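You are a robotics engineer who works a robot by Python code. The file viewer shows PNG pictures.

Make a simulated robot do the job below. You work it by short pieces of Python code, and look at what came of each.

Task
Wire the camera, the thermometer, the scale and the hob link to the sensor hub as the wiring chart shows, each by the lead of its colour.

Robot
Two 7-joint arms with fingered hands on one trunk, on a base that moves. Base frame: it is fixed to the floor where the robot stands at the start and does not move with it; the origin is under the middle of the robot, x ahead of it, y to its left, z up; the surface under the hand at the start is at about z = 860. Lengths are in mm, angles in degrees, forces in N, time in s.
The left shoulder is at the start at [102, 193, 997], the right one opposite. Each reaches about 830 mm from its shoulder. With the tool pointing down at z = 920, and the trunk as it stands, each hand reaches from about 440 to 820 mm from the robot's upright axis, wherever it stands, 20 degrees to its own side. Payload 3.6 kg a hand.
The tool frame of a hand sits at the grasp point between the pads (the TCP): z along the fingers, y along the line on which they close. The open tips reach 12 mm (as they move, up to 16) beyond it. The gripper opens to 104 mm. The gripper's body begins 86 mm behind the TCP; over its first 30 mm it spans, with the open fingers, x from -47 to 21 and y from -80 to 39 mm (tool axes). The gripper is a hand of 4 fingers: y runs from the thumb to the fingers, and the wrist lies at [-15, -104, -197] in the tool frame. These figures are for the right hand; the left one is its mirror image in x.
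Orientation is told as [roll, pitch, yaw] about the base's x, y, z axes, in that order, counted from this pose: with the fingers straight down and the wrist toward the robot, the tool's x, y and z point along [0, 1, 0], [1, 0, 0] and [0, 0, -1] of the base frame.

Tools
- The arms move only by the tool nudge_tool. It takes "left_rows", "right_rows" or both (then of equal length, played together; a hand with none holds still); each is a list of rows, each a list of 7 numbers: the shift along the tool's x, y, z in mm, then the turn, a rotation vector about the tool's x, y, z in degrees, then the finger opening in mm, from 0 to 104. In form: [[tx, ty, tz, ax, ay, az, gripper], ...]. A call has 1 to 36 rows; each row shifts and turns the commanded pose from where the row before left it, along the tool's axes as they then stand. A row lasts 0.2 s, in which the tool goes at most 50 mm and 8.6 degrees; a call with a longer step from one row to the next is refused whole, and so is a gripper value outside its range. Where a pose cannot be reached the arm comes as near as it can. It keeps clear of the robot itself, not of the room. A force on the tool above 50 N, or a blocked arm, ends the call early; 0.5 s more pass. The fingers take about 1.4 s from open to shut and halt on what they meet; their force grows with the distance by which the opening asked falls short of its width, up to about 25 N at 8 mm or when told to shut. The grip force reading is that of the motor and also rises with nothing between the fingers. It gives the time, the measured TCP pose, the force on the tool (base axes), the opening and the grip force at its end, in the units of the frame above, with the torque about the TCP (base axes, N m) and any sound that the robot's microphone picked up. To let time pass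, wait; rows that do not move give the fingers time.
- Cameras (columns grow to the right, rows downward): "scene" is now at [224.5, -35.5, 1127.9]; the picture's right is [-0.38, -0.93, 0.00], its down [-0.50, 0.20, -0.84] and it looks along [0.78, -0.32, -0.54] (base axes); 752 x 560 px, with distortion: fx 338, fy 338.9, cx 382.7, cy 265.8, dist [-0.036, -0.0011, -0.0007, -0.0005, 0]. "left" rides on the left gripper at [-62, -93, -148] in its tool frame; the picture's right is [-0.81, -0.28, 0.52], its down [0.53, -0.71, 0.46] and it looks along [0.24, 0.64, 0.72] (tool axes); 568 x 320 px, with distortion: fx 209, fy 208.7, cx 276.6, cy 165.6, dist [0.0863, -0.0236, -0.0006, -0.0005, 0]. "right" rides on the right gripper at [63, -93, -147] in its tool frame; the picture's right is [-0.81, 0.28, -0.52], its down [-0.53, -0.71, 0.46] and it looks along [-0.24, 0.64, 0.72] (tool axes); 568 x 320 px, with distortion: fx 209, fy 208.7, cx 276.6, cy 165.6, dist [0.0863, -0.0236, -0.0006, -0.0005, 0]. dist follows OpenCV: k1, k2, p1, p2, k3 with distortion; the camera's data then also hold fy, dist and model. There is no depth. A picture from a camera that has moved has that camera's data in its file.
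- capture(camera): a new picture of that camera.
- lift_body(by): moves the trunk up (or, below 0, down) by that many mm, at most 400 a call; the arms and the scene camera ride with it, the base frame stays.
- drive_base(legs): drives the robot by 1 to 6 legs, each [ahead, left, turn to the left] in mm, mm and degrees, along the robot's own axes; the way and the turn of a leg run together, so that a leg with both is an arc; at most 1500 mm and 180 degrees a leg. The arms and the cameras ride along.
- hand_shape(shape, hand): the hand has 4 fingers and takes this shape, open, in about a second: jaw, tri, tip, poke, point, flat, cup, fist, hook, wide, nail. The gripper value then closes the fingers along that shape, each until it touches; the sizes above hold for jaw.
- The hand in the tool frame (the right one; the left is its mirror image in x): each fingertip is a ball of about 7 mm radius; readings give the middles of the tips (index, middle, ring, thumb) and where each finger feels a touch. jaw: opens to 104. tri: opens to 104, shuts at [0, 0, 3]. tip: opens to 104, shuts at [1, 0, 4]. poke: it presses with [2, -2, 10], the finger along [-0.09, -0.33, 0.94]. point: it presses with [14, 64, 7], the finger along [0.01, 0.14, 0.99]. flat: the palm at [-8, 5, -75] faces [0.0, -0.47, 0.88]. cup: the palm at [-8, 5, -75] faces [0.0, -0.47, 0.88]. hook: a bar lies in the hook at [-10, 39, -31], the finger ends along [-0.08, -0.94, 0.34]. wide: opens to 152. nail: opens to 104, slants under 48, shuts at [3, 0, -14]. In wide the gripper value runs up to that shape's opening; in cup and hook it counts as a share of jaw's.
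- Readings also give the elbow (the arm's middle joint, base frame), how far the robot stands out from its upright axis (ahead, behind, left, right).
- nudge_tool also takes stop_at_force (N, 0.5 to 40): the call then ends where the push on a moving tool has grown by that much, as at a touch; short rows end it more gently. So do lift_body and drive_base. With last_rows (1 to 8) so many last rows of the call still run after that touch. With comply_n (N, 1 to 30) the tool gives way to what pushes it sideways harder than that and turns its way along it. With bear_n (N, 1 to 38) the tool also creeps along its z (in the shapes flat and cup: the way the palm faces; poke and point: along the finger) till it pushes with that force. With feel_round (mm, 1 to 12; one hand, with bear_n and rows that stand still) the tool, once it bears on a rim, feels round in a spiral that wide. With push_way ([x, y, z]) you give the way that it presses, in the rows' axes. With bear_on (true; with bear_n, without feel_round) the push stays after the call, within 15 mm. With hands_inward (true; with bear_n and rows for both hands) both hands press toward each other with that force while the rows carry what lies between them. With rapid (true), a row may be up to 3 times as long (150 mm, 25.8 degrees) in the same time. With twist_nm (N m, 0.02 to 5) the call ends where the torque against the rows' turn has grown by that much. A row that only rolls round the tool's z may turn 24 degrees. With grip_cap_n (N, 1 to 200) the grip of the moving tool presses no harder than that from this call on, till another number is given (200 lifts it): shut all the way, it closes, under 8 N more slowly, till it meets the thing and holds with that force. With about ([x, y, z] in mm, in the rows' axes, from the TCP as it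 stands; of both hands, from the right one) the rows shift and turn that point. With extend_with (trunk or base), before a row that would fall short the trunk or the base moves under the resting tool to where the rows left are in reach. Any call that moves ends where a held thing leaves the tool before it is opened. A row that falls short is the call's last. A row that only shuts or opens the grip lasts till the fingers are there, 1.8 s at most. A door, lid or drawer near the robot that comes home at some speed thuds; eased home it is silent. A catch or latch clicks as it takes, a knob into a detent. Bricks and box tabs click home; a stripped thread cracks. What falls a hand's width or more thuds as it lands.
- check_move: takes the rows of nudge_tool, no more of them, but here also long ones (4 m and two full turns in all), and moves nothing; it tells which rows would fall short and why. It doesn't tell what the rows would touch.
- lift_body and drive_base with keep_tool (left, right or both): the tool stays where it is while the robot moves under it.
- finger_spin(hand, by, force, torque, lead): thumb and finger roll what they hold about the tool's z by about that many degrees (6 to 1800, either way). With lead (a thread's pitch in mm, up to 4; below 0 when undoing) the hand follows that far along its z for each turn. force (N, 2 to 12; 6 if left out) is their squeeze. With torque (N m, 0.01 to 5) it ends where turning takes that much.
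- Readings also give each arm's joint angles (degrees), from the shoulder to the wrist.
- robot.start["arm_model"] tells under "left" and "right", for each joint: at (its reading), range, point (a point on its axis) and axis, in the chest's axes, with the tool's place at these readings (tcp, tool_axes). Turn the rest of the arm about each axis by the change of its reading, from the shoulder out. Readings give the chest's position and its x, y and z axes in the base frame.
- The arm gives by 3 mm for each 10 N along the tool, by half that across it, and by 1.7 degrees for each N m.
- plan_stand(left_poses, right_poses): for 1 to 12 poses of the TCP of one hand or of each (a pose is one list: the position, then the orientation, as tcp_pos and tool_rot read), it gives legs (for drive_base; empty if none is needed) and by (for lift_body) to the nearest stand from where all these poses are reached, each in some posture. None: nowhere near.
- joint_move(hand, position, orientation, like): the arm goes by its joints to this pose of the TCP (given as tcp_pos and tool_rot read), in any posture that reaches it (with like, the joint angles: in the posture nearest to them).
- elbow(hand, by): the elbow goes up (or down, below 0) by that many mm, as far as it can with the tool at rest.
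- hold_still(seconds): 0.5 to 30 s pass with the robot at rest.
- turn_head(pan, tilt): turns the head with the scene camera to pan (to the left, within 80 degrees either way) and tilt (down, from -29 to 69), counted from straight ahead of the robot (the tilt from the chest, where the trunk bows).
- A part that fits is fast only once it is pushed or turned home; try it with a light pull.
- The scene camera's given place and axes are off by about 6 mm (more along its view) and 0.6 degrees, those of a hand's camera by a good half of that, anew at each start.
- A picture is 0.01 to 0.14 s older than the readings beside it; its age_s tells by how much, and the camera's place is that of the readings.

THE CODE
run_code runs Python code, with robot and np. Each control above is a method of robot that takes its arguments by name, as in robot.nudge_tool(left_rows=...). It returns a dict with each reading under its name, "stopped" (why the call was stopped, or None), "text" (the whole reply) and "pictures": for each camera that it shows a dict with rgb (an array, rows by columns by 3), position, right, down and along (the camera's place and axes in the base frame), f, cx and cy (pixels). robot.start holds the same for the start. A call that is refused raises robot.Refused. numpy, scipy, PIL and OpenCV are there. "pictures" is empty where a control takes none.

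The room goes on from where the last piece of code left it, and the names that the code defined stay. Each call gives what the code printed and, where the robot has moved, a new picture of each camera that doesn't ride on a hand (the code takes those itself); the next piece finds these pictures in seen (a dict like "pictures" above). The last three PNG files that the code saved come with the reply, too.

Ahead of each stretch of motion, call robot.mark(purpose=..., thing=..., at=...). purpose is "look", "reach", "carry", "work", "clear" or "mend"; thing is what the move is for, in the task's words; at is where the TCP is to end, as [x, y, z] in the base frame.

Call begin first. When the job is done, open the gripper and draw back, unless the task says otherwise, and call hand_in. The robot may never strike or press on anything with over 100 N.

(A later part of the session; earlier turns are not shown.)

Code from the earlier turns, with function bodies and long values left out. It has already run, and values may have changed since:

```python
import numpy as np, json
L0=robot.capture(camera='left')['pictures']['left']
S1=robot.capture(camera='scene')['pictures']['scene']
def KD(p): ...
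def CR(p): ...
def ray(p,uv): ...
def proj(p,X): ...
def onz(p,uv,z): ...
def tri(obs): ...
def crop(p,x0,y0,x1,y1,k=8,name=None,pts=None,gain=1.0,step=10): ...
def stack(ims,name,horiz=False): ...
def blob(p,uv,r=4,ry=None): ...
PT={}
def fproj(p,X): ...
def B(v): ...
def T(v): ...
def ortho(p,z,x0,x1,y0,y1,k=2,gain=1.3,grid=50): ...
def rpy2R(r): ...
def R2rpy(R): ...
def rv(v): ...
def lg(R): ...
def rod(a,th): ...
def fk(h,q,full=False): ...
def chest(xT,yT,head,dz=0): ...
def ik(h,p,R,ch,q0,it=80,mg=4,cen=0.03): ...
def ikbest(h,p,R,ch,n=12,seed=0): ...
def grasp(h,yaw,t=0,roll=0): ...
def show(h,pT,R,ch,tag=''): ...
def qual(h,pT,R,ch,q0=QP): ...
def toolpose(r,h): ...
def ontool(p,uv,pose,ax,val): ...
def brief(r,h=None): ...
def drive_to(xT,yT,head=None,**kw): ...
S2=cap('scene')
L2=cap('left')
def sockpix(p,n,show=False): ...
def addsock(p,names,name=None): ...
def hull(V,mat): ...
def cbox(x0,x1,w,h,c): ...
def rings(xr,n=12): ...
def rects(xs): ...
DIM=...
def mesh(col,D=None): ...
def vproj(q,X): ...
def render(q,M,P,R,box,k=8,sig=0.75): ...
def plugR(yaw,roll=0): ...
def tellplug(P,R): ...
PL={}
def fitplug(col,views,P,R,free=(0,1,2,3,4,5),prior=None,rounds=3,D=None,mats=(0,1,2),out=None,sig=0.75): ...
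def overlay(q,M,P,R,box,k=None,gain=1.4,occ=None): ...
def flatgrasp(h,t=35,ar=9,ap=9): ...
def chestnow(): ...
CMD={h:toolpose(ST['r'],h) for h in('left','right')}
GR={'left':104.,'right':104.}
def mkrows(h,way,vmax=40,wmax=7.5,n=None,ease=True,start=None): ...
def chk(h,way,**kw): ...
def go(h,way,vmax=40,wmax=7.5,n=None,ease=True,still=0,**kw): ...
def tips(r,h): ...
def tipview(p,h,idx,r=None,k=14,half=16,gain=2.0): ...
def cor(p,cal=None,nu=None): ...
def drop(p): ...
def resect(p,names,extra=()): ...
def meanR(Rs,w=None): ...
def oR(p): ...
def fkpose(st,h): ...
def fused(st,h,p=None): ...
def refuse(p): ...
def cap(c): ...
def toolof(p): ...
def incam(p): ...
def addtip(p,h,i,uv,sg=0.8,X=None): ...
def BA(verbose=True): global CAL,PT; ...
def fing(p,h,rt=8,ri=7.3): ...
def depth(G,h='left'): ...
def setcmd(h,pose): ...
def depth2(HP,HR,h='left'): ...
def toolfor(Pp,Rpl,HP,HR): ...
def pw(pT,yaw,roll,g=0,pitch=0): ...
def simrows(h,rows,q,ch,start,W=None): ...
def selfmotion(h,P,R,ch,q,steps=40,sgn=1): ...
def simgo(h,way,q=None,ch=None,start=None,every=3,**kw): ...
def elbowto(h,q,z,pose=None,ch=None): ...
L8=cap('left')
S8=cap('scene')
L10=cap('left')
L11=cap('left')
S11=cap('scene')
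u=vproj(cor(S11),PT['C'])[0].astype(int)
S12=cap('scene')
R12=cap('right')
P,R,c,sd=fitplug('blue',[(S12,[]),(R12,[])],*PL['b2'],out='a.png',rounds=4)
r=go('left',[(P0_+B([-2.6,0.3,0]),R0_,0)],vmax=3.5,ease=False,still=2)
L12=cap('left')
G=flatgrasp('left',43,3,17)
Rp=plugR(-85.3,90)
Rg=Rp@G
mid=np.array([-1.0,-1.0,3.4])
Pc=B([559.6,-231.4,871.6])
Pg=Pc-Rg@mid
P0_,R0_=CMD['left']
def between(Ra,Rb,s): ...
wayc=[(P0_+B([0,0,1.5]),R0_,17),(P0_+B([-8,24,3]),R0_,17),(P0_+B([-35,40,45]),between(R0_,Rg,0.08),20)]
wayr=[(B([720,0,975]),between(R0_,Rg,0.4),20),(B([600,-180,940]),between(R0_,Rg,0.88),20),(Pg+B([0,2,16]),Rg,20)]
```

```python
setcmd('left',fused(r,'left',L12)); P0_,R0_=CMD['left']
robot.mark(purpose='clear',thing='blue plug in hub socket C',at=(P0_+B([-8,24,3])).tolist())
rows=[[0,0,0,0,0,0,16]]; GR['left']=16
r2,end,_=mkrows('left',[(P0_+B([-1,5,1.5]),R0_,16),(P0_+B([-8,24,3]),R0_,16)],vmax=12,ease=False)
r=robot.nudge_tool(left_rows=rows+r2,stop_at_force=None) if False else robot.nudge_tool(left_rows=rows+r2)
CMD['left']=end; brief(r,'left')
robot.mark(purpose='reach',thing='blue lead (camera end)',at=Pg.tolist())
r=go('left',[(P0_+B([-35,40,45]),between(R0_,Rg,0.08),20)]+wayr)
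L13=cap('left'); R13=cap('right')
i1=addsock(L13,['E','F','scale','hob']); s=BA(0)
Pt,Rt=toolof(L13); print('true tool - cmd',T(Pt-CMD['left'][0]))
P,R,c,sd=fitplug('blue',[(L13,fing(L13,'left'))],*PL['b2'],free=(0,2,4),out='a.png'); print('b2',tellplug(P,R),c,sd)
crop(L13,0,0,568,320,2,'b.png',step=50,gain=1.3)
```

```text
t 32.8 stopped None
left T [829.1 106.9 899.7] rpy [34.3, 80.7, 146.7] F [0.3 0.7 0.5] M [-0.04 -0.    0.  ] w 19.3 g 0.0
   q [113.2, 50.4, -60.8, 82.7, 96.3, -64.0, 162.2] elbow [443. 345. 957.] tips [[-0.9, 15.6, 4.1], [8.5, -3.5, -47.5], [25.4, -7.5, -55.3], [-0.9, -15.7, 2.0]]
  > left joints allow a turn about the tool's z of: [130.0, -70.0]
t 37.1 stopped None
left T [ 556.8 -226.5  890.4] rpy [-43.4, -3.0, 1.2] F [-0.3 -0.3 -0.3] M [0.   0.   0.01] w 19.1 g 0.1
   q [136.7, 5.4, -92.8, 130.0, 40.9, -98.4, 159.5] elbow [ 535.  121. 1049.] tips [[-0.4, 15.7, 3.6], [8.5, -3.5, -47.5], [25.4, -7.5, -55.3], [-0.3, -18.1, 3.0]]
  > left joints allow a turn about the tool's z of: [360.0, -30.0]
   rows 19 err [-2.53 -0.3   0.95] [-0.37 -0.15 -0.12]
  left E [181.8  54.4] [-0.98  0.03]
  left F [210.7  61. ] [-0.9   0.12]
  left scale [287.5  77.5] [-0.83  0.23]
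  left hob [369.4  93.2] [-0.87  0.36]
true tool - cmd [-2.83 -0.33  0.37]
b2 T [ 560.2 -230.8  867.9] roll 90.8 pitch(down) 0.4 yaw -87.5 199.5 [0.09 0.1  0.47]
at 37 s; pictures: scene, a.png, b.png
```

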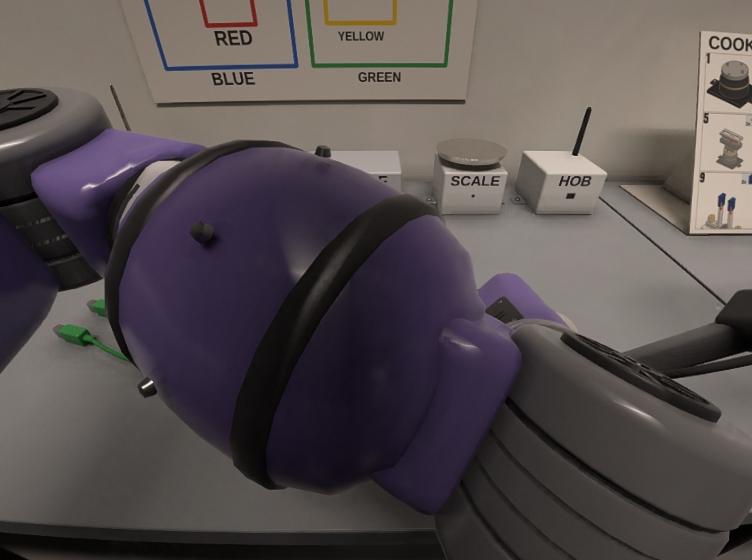

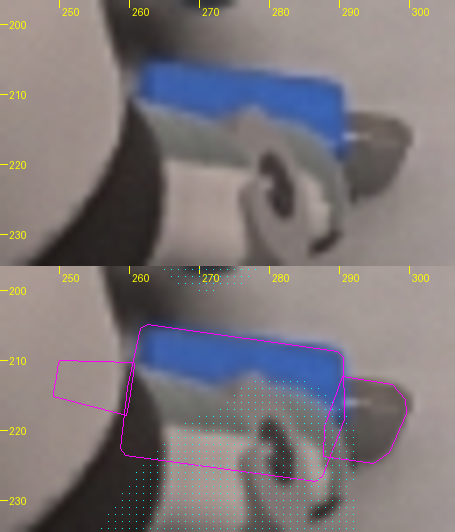

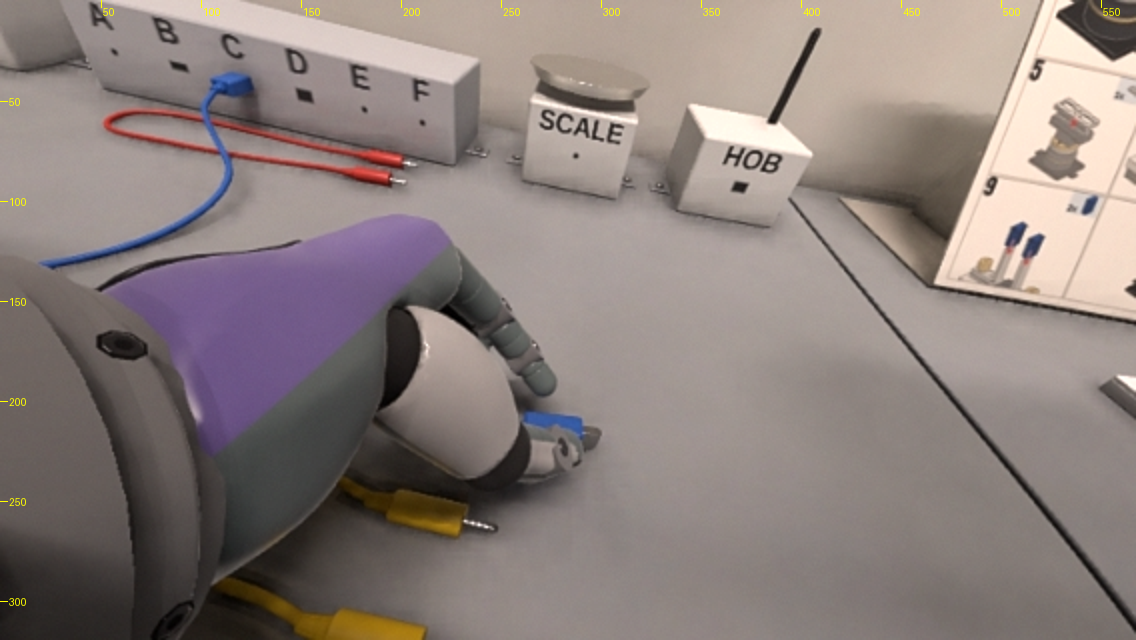

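```python
setcmd('left',toolof(L13))
Pc=B([559.8,-231.2,872.1]); Pg=Pc-Rg@mid
r=go('left',[(Pg+B([0,0,8]),Rg,20),(Pg,Rg,20)],vmax=5,stop_at_force=5)
L14=cap('left'); print('fused',T(L14['tool'][0]-Pg))
if not r['stopped'] and abs(T(L14['tool'][0]-Pg)[0])<1.3:
    r=robot.nudge_tool(left_rows=[[0,0,0,0,0,0,0]],grip_cap_n=7); GR['left']=0; brief(r,'left')
L15=cap('left'); R15=cap('right')
i1=addsock(L15,['B','D','E','F','scale','hob']); s=BA(0)
P,R,c,sd=fitplug('blue',[(L15,fing(L15,'left',ri=5)),(R15,fing(R15,'left'))],B([560.5,-231,867.8]),plugR(-81,90),out='a.png'); print('b2',tellplug(P,R),c,sd)
Pt,Rt=toolof(L15); HP,HR=Rt.T@(P-Pt),Rt.T@R; print(HP,HR.T@[0,1,0],depth2(HP,HR)); print('tips in plug',(np.array(r['left_fingertips'])-HP)@HR)
```

```text
t 38.4 stopped None
left T [ 559.7 -227.9  873.8] rpy [-43.0, -3.0, 1.2] F [-0.7  0.1 -0.2] M [-0.01  0.01  0.  ] w 19.1 g 0.1
   q [135.1, 5.1, -95.0, 129.2, 38.4, -97.8, 159.5] elbow [ 541.  120. 1038.] tips [[-0.4, 15.7, 3.6], [8.5, -3.5, -47.5], [25.4, -7.5, -55.3], [-0.3, -18.1, 3.0]]
  > left joints allow a turn about the tool's z of: [360.0, -30.0]
   rows 4 err [ 0.23  0.15 -0.15] [ 0.   0.  -0.1]
fused [ 0.75 -0.09  0.04]
t 39.7 stopped None
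left T [ 559.7 -227.9  873.7] rpy [-43.0, -3.0, 1.2] F [ 0.2  0.3 -0.6] M [0.01 0.   0.03] w 5.3 g 7.9
   q [135.1, 5.1, -95.0, 129.2, 38.5, -97.8, 159.5] elbow [ 541.  120. 1038.] tips [[-0.8, 11.1, 4.9], [9.4, -3.0, -52.1], [25.4, -8.0, -61.0], [0.2, -11.0, 2.2]]
  > left_mean force: [0.11, 0.01, 0.03]
  > left_touch: [[-0.4, 6.8, 3.9], -, -, [-1.1, -5.9, 4.5]]
  > right_mean force: [-0.07, 0.17, -0.16]
  > left joints allow a turn about the tool's z of: [360.0, -30.0]
  left B [83.1 24.3] [-0.31 -0.86]
  left D [147.8  38.9] [-0.33 -0.88]
  left E [178.8  45.9] [-0.33 -0.77]
  left F [208.7  52.6] [-0.29 -0.8 ]
  left scale [288.3  69.3] [-0.29 -0.75]
  left hob [373.5  85. ] [-0.33 -0.75]
b2 T [ 563.  -231.1  867.9] roll 90.5 pitch(down) 0.5 yaw -78.9 377.2 [0.09 0.2  0.14 0.97 0.46 0.68]
[1.37 0.95 7.49] [-0.18  0.04 -0.98] {'PIP': 30.3, 'DIP': 24.7, 'MCP': 26.0, 'mPIP': 22.3, 'mMCP': 24.4}
tips in plug [[ -2.03   3.83  -9.78]
 [-44.88  37.65  14.12]
 [-61.45  32.94  22.09]
 [ -0.5    4.11  12.45]]
at 40 s; pictures: scene, a.png
```

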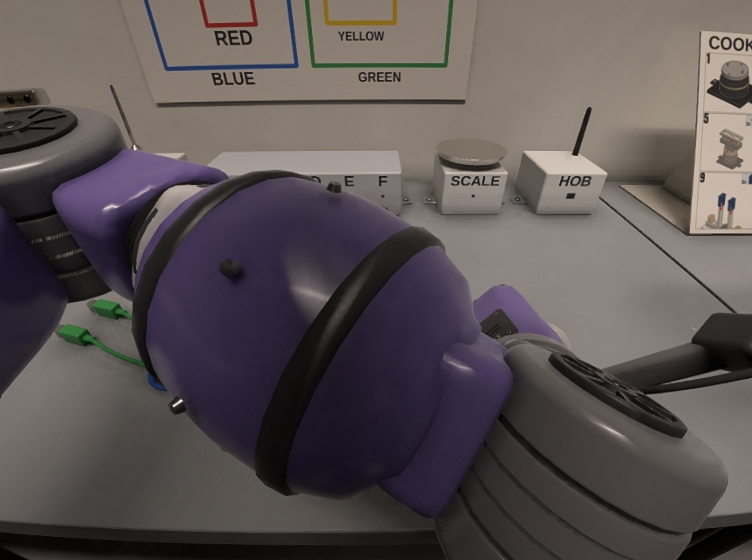

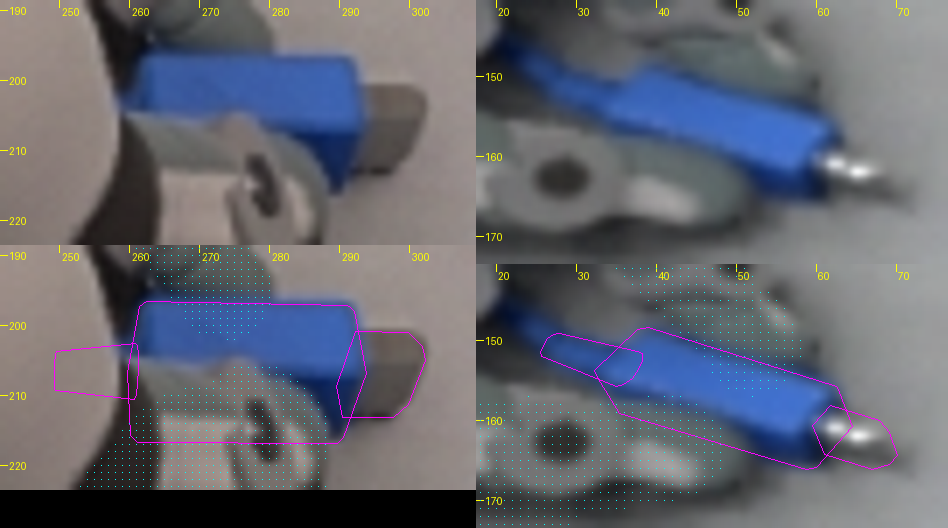

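```python
setcmd('left',toolof(L15))
# in-hand pose as it settled last time under the firm grip
HP,HR=np.array([0.3,-0.3,5.8]),HR@rv([0,-1.5,0])
CAM=T(PT['cam'])
way=[pw([566,-230,893],-78,90),pw([650,-195,918],-58,70),pw([730,-70,925],-28,35),pw([755,140,925],-8,5)]
simgo('left',way); rr=chk('left',way)
robot.mark(purpose='carry',thing='blue lead (camera end) to the camera',at=pw([CAM[0]-26,CAM[1],CAM[2]],0,0)[0].tolist())
if 'every row' in rr['text']:
    r=go('left',way,vmax=30,grip_cap_n=22)
    L16=cap('left'); crop(L16,0,0,568,320,2,'b.png',step=50,gain=1.3)
```

```text
0 [ 137.    5.  -91.  128.   42. -100.  159.] err 0.0 0.0 elb [ 537.  118. 1052.] wristz 1025
    3 [136.   8. -84. 119.  52. -99. 158.] err 0.0 0.0 elb [ 537.  136. 1050.] wristz 1066
    6 [133.  12. -78. 106.  63. -99. 159.] err 0.0 0.0 elb [ 536.  159. 1039.] wristz 1100
    9 [129.  21. -70. 100.  71. -97. 163.] err 0.0 0.0 elb [ 529.  206. 1017.] wristz 1115
    12 [122.  33. -62.  99.  79. -92. 167.] err 0.0 0.0 elb [503. 270. 991.] wristz 1113
    15 [115.  48. -54.  98.  89. -86. 165.] err 0.0 0.0 elb [453. 336. 968.] wristz 1096
    18 [107.  59. -47.  93.  99. -80. 158.] err 0.0 0.0 elb [404. 377. 959.] wristz 1075
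  min elbow z 959 max err 0.0 0.0 min margin 4.9 end [107.  59. -47.  93.  99. -80. 158.]
19 rows: every row is in reach
left fingertips at the last pose, as now bent (base frame): [[756.0, -128.0, 914.0], [734.0, -81.0, 942.0], [717.0, -77.0, 949.0], [757.0, -132.0, 936.0]]
t 44.7 stopped None
left T [752.2 142.3 925.1] rpy [15.6, 75.6, 120.9] F [ 0.9 -0.  -0.1] M [-0.01 -0.01 -0.02] w 4.7 g 21.9
   q [106.7, 58.5, -46.9, 93.2, 98.2, -80.2, 158.9] elbow [406. 375. 959.] tips [[-1.9, 11.2, 3.8], [9.1, -1.9, -58.9], [25.1, -4.1, -64.6], [-1.2, -9.1, 3.1]]
  > left_touch: [[-0.4, 7.4, 3.3], -, -, [-0.8, -5.3, 3.5]]
  > left joints allow a turn about the tool's z of: [360.0, -60.0]
   rows 22 err [ 0.22 -2.52 -0.97] [-0.1   0.28  0.18]
at 45 s; pictures: scene, b.png
```

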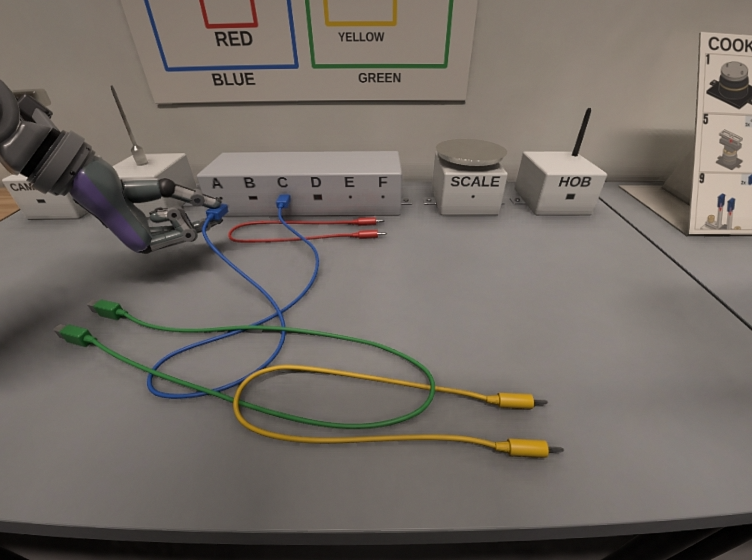

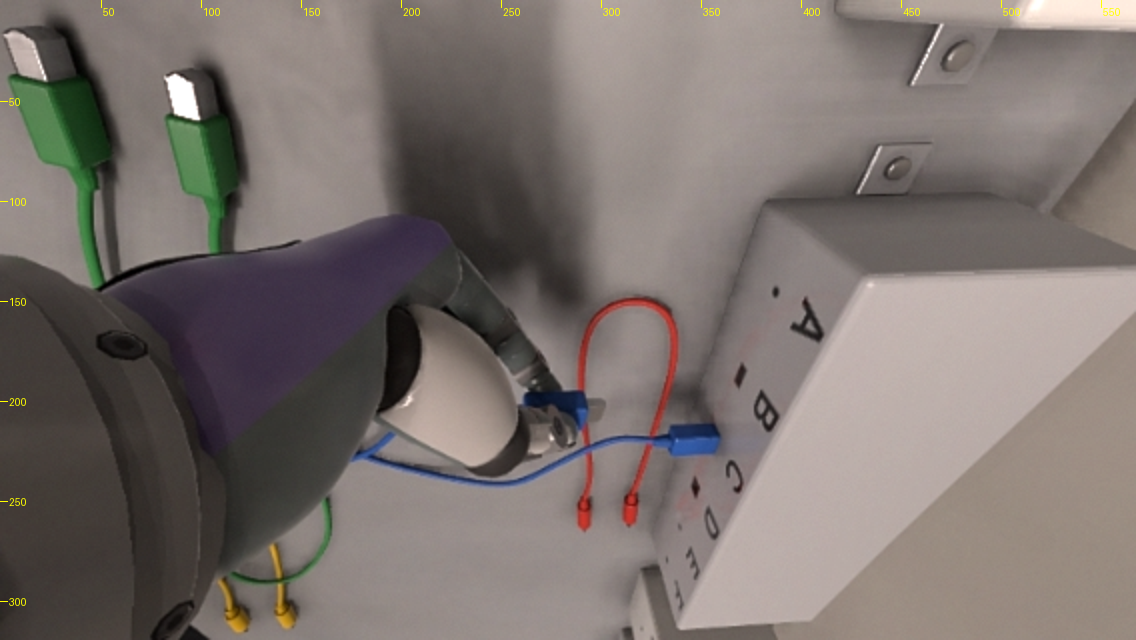

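```python
for uv in [(155,262),(195,247),(172,238),(135,275),(222,295),(105,297)]: print(uv,T(onz(cor(L0),uv,860)).round())
print(T(onz(cor(S1),(10,343),860)).round())
stack([crop(L0,90,200,250,320,7,gain=1.5),crop(L2,100,240,200,320,7,gain=1.5)],'a.png')
```

```text
(155, 262) [515. 882. 860.]
(195, 247) [544. 713. 860.]
(172, 238) [582. 832. 860.]
(135, 275) [483. 966. 860.]
(222, 295) [430. 581. 860.]
(105, 297) [ 425. 1093.  860.]
[795. 720. 860.]
at 45 s; pictures: a.png
```

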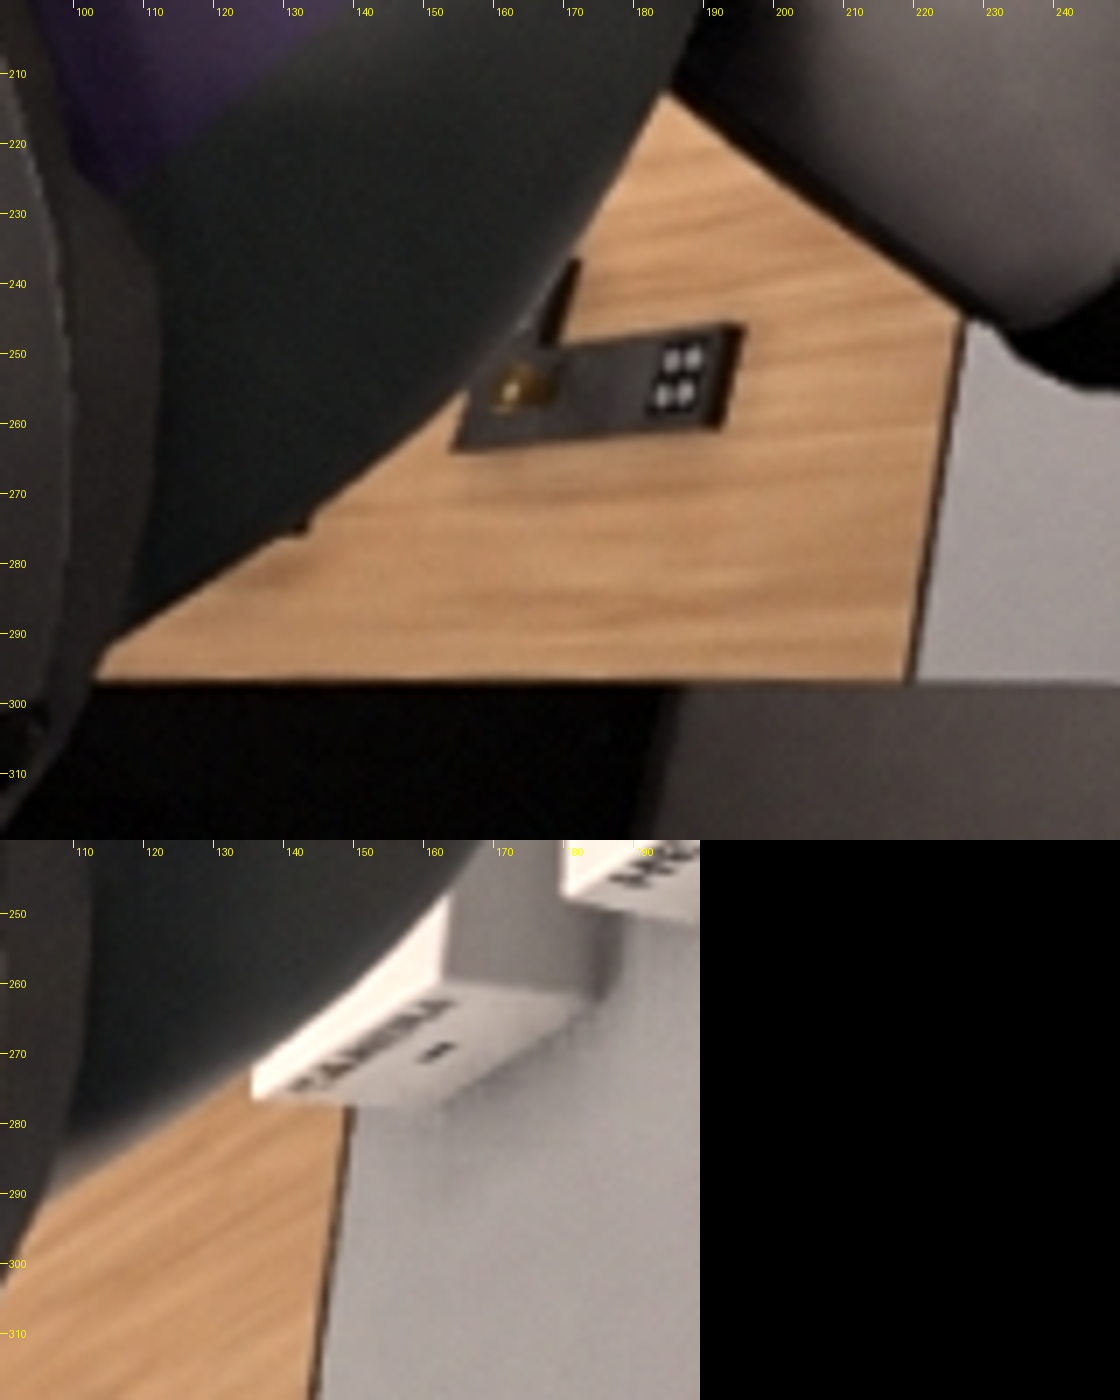

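```python
r=drive_to(125,250); brief(r,'left')
L17=cap('left'); S17=cap('scene'); R17=cap('right')
crop(L17,0,0,568,320,2,'b.png',step=50,gain=1.3)
crop(R17,0,0,568,320,2,'c.png',step=50,gain=1.5)
```

```text
base T [125.4 253.5   0. ] -20.6 stopped None
t 48.7 stopped None
left T [752.4 465.  925.3] rpy [15.5, 75.6, 120.9] F [ 0.1 -0.1 -0.3] M [-0.02 -0.01  0.  ] w 4.7 g 21.8
   q [106.8, 58.4, -47.0, 93.1, 98.1, -80.3, 158.9] elbow [404. 698. 960.] tips [[-1.9, 11.2, 3.8], [9.1, -1.9, -58.9], [25.1, -4.1, -64.6], [-1.2, -9.1, 3.1]]
  > left_touch: [[-1.5, 6.8, 4.4], -, -, [-1.2, -5.0, 2.8]]
at 49 s; pictures: scene, b.png, c.png
```

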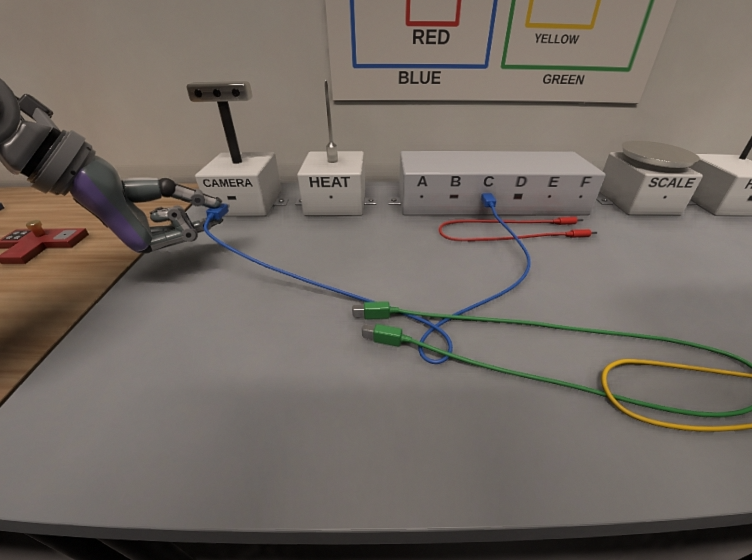

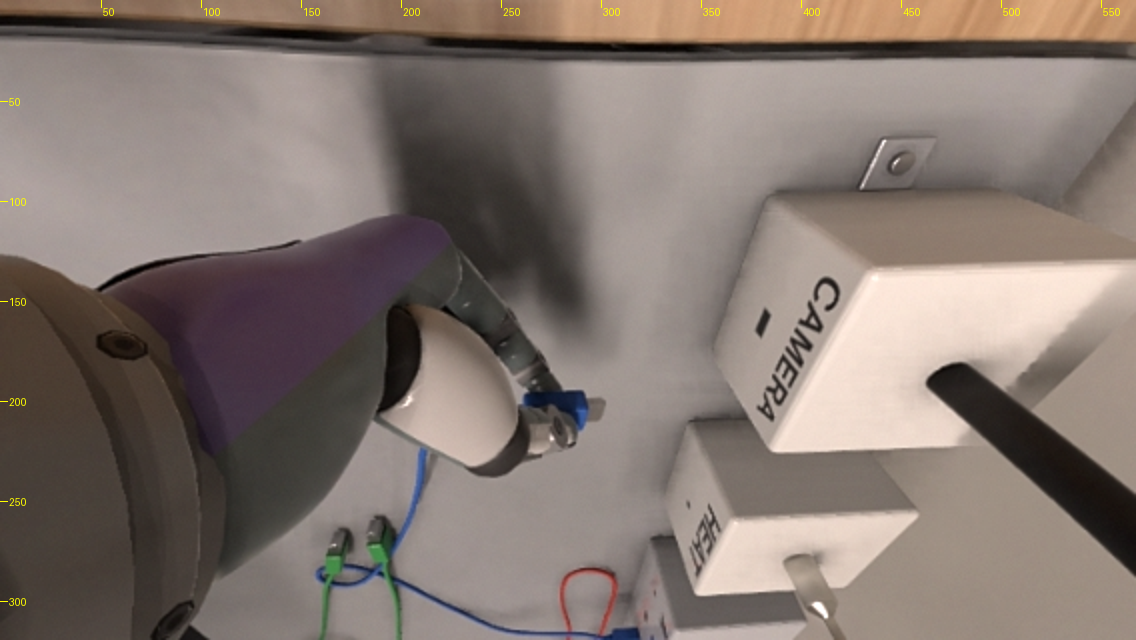

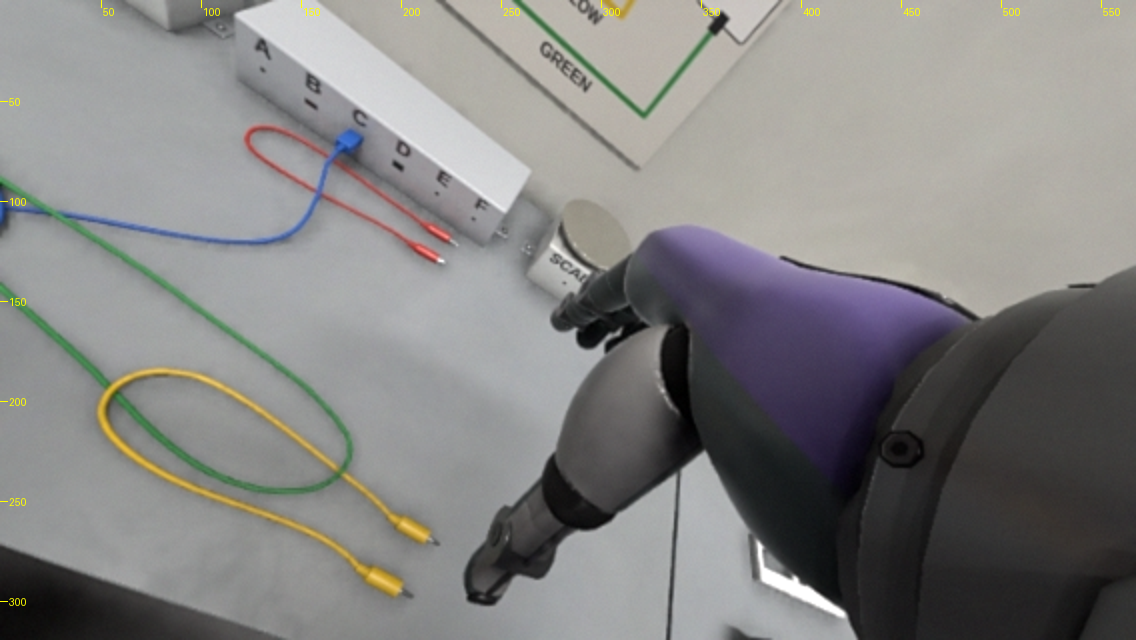

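```python
i1=addsock(L17,['cam']); i2=addsock(S17,['cam','heat','A','B','D','E','F','scale']); i3=addsock(R17,['A','B','D','E','F']); s=BA()
def fitheld(col,h,views,out='a.png',prior=(2,2,2,3,3,3),mats=(0,1,2),rounds=3):
    global HP,HR
    Pt,Rt=toolof(views[0])
    V=[(views[0],fing(views[0],h,ri=4.5))]+[(v,fing(v,h,rt=7.5)[1:2] if v['cam']=='scene' else fing(v,h)) for v in views[1:]]
    P,R,c,sd=fitplug(col,V,Pt+Rt@HP,Rt@HR,out=out,prior=prior,mats=mats,rounds=rounds); print(tellplug(P,R),c,sd)
    HP,HR=Rt.T@(P-Pt),Rt.T@R; tl=DIM[col]['L']/2+DIM[col]['tl']
    print('tip',T(P+R@[tl,0,0]),'in hand',HP,HR.T@[0,1,0],depth2(HP,HR,h)); return P,R
P,R=fitheld('blue','left',[L17,S17])
print('red part',T(onz(cor(S17),(85,236),865)).round(),T(onz(cor(S17),(25,262),865)).round())
```

```text
left cam [380.9 161.1] [1.06 1.29]
  scene cam [231.3 197.4] [ 0.12 -0.03]
  scene heat [330.6 196.5] [ 0.19 -0.03]
  scene A [421.2 196.1] [ 0.16 -0.06]
  scene B [453.5 196.1] [ 0.11 -0.09]
  scene D [517.6 196. ] [ 0.1  -0.05]
  scene E [549. 196.] [0.24 0.09]
  scene F [580.2 196.2] [0.19 0.02]
  scene scale [664.5 196.7] [ 0.15 -0.02]
  right A [130.9  34.5] [-0.24  1.09]
  right B [155.1  51.7] [-0.11  1.13]
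  right D [198.6  82.5] [-0.14  1.01]
  right E [218.   96.4] [0.07 0.47]
  right F [236.2 109.1] [0.19 1.02]
scene [ 2.94  1.74  4.65 -0.27  0.16  0.21] sd [0.54 0.77 0.45 0.08 0.05 0.04]
left [ 3.95  1.08 -0.12  0.18 -0.13  0.  ] sd [0.28 0.37 0.33 0.06 0.04 0.03]
right [ 5.22 -2.25  1.98  0.04  0.15 -0.11] sd [0.68 0.77 0.96 0.11 0.09 0.05]
{'cam': [856.7, 486.5, 896.1], 'heat': [856.5, 326.5, 896.1], 'A': [856.3, 181.4, 896.1], 'B': [856.3, 129.5, 896.1], 'C': [856.2, 77.5, 896.1], 'D': [856.2, 25.5, 896.1], 'E': [856.1, -26.4, 896.1], 'F': [856.1, -78.4, 896.1], 'scale': [856.0, -223.3, 896.1], 'hob': [855.8, -383.2, 896.2]} sd C [0.32 0.28 0.3 ] cost 60.4 of 616
T [755.4 462.  923.5] roll 5.2 pitch(down) 2.9 yaw -5.0 423.8 [0.11 0.1  0.08 0.96 0.4  0.41]
tip [778.26 459.95 922.39] in hand [-0.11  1.36  5.79] [-0.16  0.05 -0.99] {'PIP': 30.8, 'DIP': 24.8, 'MCP': 27.2, 'mPIP': 22.8, 'mMCP': 25.9}
red part [793. 701. 865.] [725. 742. 865.]
at 49 s; pictures: a.png
```

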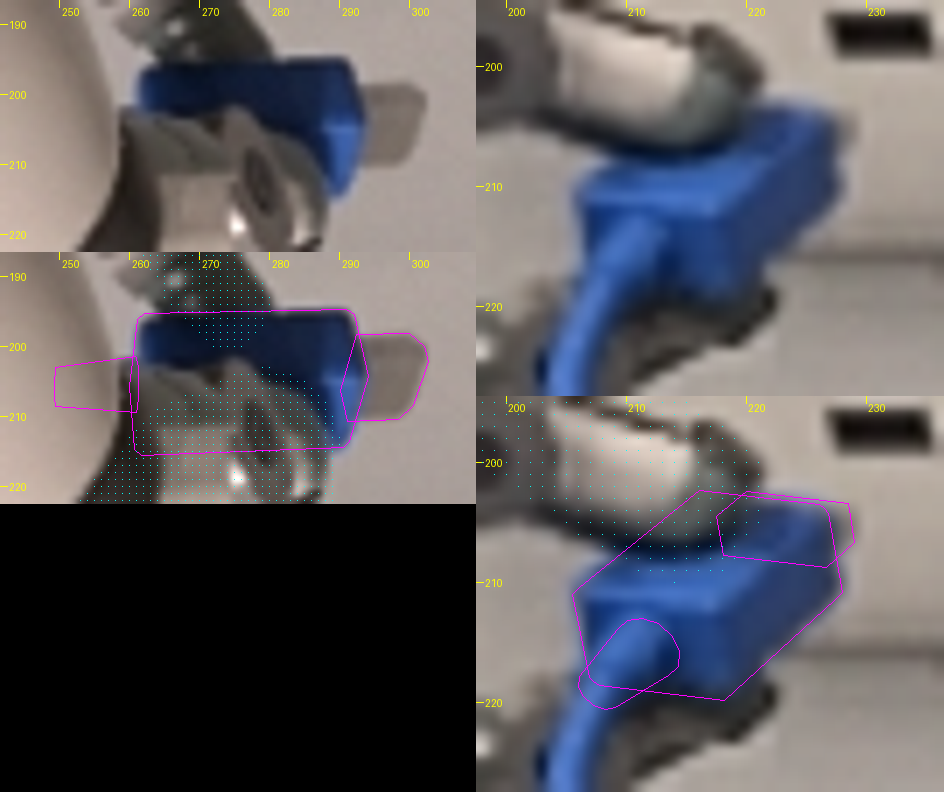

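```python
CAM=T(PT['cam']); setcmd('left',toolof(L17))
way=[pw([CAM[0]-23-22,CAM[1]-1,CAM[2]+5],0,0),pw([CAM[0]-23-3.5,CAM[1],CAM[2]+.3],0,0)]
simgo('left',way,every=0)
r=go('left',way,vmax=16)
L18=cap('left'); S18=cap('scene')
i1=addsock(L18,['cam']); i2=addsock(S18,['heat','A','B','D','E','F','scale']); s=BA(0)
P,R=fitheld('blue','left',[L18,S18],prior=(1,1,1,1.5,1.5,1.5)); print('socket',T(PT['cam']))
crop(L18,250,160,340,245,10,'c.png',gain=1.3)
```

```text
min elbow z 943 max err 0.0 0.0 min margin 15.0 end [106.  51. -47.  75.  96. -74. 149.]
t 50.7 stopped None
left T [826.7 490.  898.2] rpy [31.3, 80.6, 141.7] F [ 0.5 -0.3 -0.3] M [-0.   -0.02  0.  ] w 4.7 g 22.2
   q [105.8, 50.4, -45.8, 75.1, 95.5, -74.8, 150.0] elbow [434. 668. 937.] tips [[-1.9, 11.2, 3.8], [9.1, -1.9, -58.9], [25.1, -4.1, -64.6], [-1.2, -9.1, 3.1]]
  > left_touch: [[-0.9, 7.0, 4.1], -, -, [-1.7, -4.3, 3.4]]
  > left joints allow a turn about the tool's z of: [220.0, -60.0]
   rows 7 err [ 0.1  -0.68 -0.39] [ 0.14 -0.21  0.08]
  left cam [305.  203.2] [-0.57 -0.65]
  scene heat [330.3 193.9] [ 0.11 -0.15]
  scene A [421.7 193.5] [ 0.12 -0.14]
  scene B [454.2 193.4] [ 0.21 -0.08]
  scene D [518.7 193.4] [ 0.1  -0.09]
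  scene E [550.5 193.5] [ 0.21 -0.04]
  scene F [581.9 193.7] [ 0.13 -0.17]
  scene scale [666.7 194.2] [ 0.06 -0.13]
T [830.8 485.9 896.3] roll 1.5 pitch(down) -1.9 yaw -0.1 403.2 [0.1  0.15 0.11 0.92 0.44 0.53]
tip [853.8  485.81 897.04] in hand [-0.65  1.62  6.29] [-0.19  0.02 -0.98] {'PIP': 30.3, 'DIP': 24.4, 'MCP': 26.8, 'mPIP': 21.9, 'mMCP': 24.8}
socket [856.65 486.5  896.09]
at 51 s; pictures: scene, a.png, c.png
```

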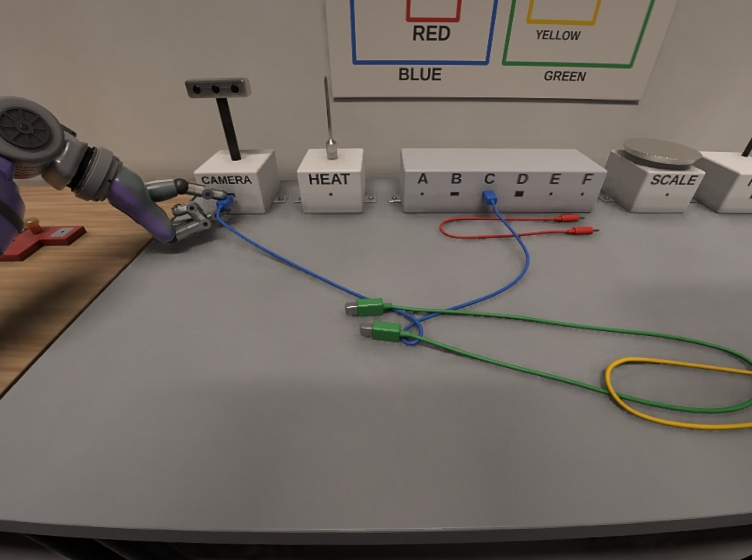

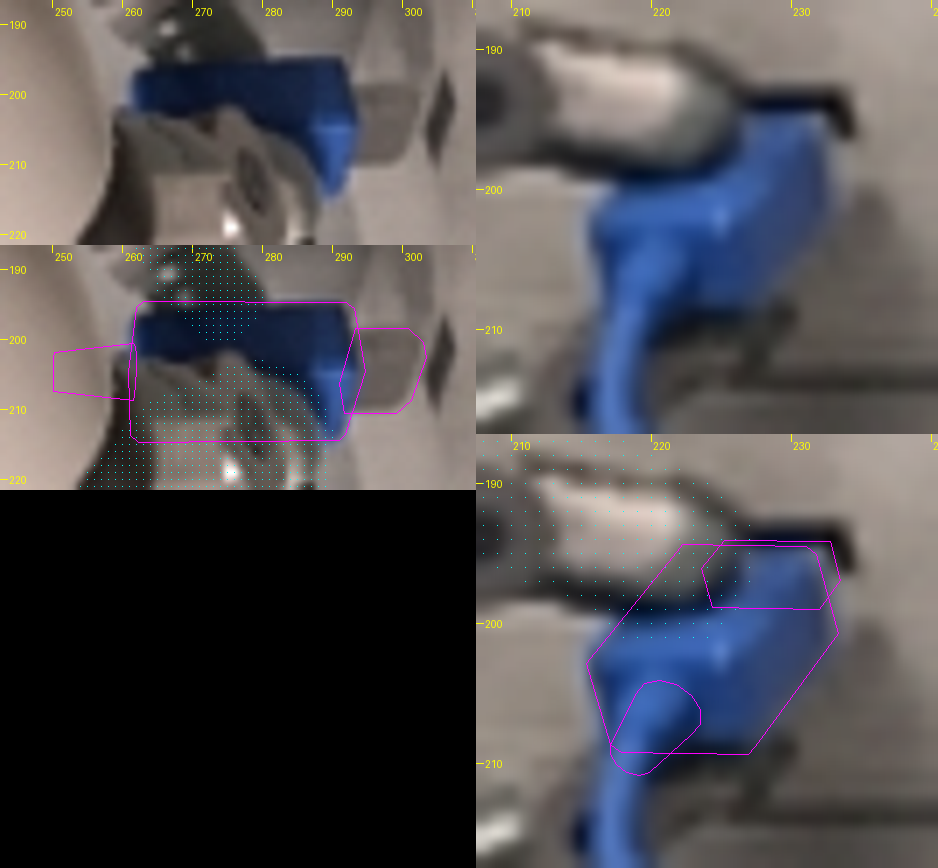

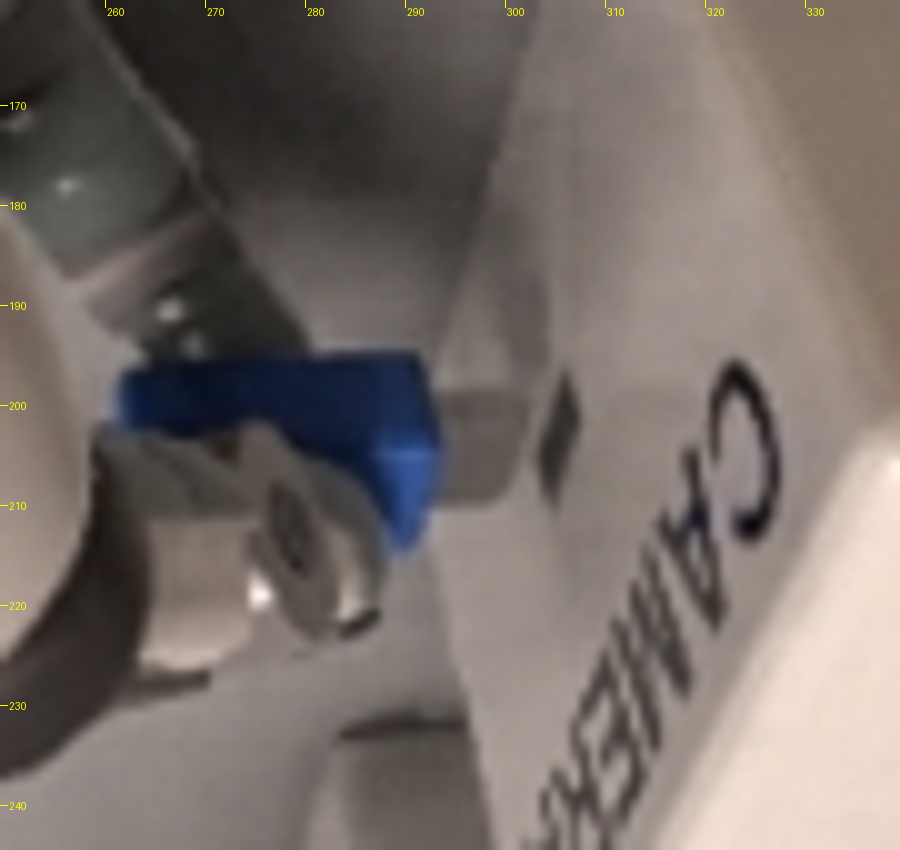

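```python
P0_,R0_=CMD['left']
robot.mark(purpose='work',thing='blue plug into the camera',at=(P0_+B([13,0,0])).tolist())
r=go('left',[(P0_+B([2.5,0.4,-0.5]),R0_,0),(P0_+B([7,0.2,-0.3]),R0_,0),(P0_+B([13,-1.2,0.4]),R0_,0),(P0_+B([18.5,-1.7,0.5]),R0_,0)],vmax=1.6,ease=False,stop_at_force=18,grip_cap_n=25)
L19=cap('left'); S19=cap('scene')
print('fused',T(L19['tool'][0]))
crop(L19,250,160,340,245,10,'c.png',gain=1.3)
```

```text
t 53.7 stopped None
left T [840.6 489.3 898.1] rpy [31.4, 80.3, 141.5] F [-10.6   1.6  -1.3] M [ 0.01  0.07 -0.02] w 4.7 g 25.5
   q [107.8, 47.3, -46.2, 69.3, 94.7, -76.1, 147.4] elbow [450. 654. 940.] tips [[-1.9, 11.2, 3.8], [9.1, -1.9, -58.9], [25.1, -4.1, -64.6], [1.3, -8.6, 2.0]]
  > left_touch: [[0.0, 7.6, 3.8], -, -, [1.0, -4.1, 2.9]]
  > left joints allow a turn about the tool's z of: [210.0, -50.0]
  > heard: snap
   rows 12 err [-4.58  0.29 -0.99] [ 0.21  0.08 -0.21]
fused [840.92 490.52 897.67]
at 54 s; pictures: scene, c.png
```

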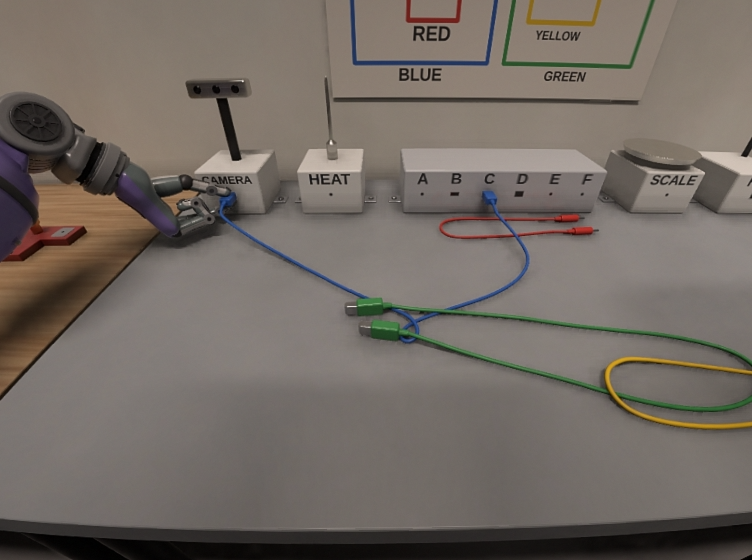

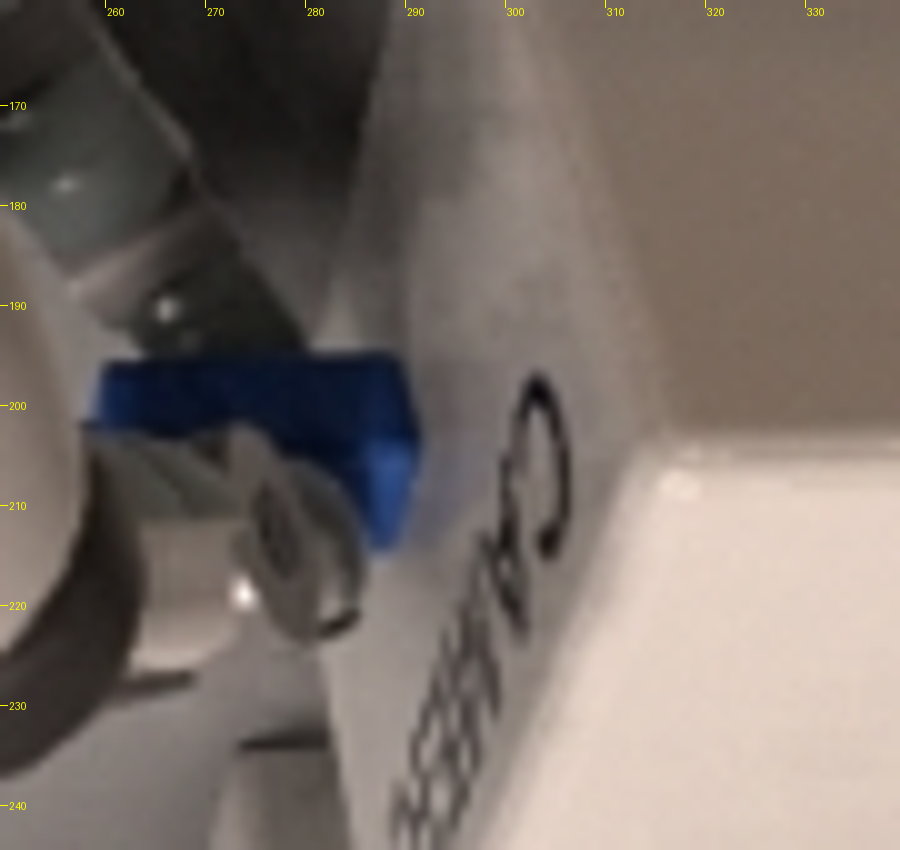

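```python
P0_,R0_=CMD['left']
r=go('left',[(P0_+B([-8,1.2,-0.3]),R0_,0)],vmax=3.5,ease=False,still=2)
L20=cap('left'); S20=cap('scene'); R20=cap('right'); crop(L20,250,160,340,245,8,'c.png',gain=1.3)
addsock(S20,['heat','A','B','D','E','F','scale']); addsock(R20,['A','B','D','E','F']); s=BA(0)
for nm,p0,f in(('r1',[830,-50,866],'a.png'),('r2',[792,-54,866],'b.png')):
    P,R,c,sd=fitplug('red',[(S20,[]),(R20,[]),(S2,[]),(L2,[]),(L13,[])],B(p0),plugR(-90,0),free=(0,1,2,4,5),out=f,rounds=4); PL[nm]=(P,R); print(nm,tellplug(P,R),c,sd)
ps=toolof(L8)
for n,uv,x in [('rPIP',(262,221),36),('rDIP',(248.5,204.5),34),('mPIP',(268.5,212.5),19)]: print(n,ontool(S8,uv,ps,0,x).round(1))
```

```text
t 54.8 stopped None
left T [838.8 489.6 899.7] rpy [31.0, 80.5, 141.4] F [ 4.6 -0.1 -2. ] M [ 0.01  0.01 -0.03] w 4.2 g 24.9
   q [107.1, 48.1, -45.9, 71.2, 94.6, -75.5, 148.3] elbow [446. 659. 941.] tips [[-1.9, 11.2, 3.8], [9.1, -1.9, -58.9], [25.1, -4.1, -64.6], [-1.0, -8.8, 2.3]]
  > left_mean force: [3.5, -1.3, -2.17]
  > left_touch: [[-1.2, 7.8, 3.8], -, -, [-0.6, -5.1, 3.3]]
  > right_mean force: [-0.32, 0.11, 0.33]
  > left joints allow a turn about the tool's z of: [210.0, -50.0]
   rows 5 err [ 1.7  -0.59  0.91] [ 0.21 -0.13  0.08]
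  scene heat [330.2 193.8] [ 0.09 -0.19]
  scene A [421.6 193.4] [ 0.1 -0.2]
  scene B [454.2 193.3] [ 0.09 -0.12]
  scene D [518.8 193.3] [ 0.04 -0.14]
  scene E [550.6 193.3] [ 0.1  -0.04]
  scene F [582.  193.6] [ 0.08 -0.19]
  scene scale [667.  194.1] [ 0.02 -0.17]
  right A [130.7  34.4] [-0.03  0.92]
  right B [154.9  51.6] [0.11 0.94]
  right D [198.6  82.5] [-0.1  1. ]
  right E [217.9  96.4] [0.11 0.51]
  right F [236.2 109.1] [0.23 1.15]
r1 T [829.2 -52.7 866.5] roll -0.0 pitch(down) -1.5 yaw -85.5 644.0 [0.13 0.22 0.13 0.47 0.75]
r2 T [790.5 -55.8 866.1] roll -0.0 pitch(down) -1.2 yaw -85.3 637.0 [0.11 0.15 0.1  0.38 0.58]
rPIP [ 36.   16.3 -36.3]
rDIP [ 34.   -9.  -49.8]
mPIP [ 19.   12.4 -17.8]
at 55 s; pictures: scene, c.png
```

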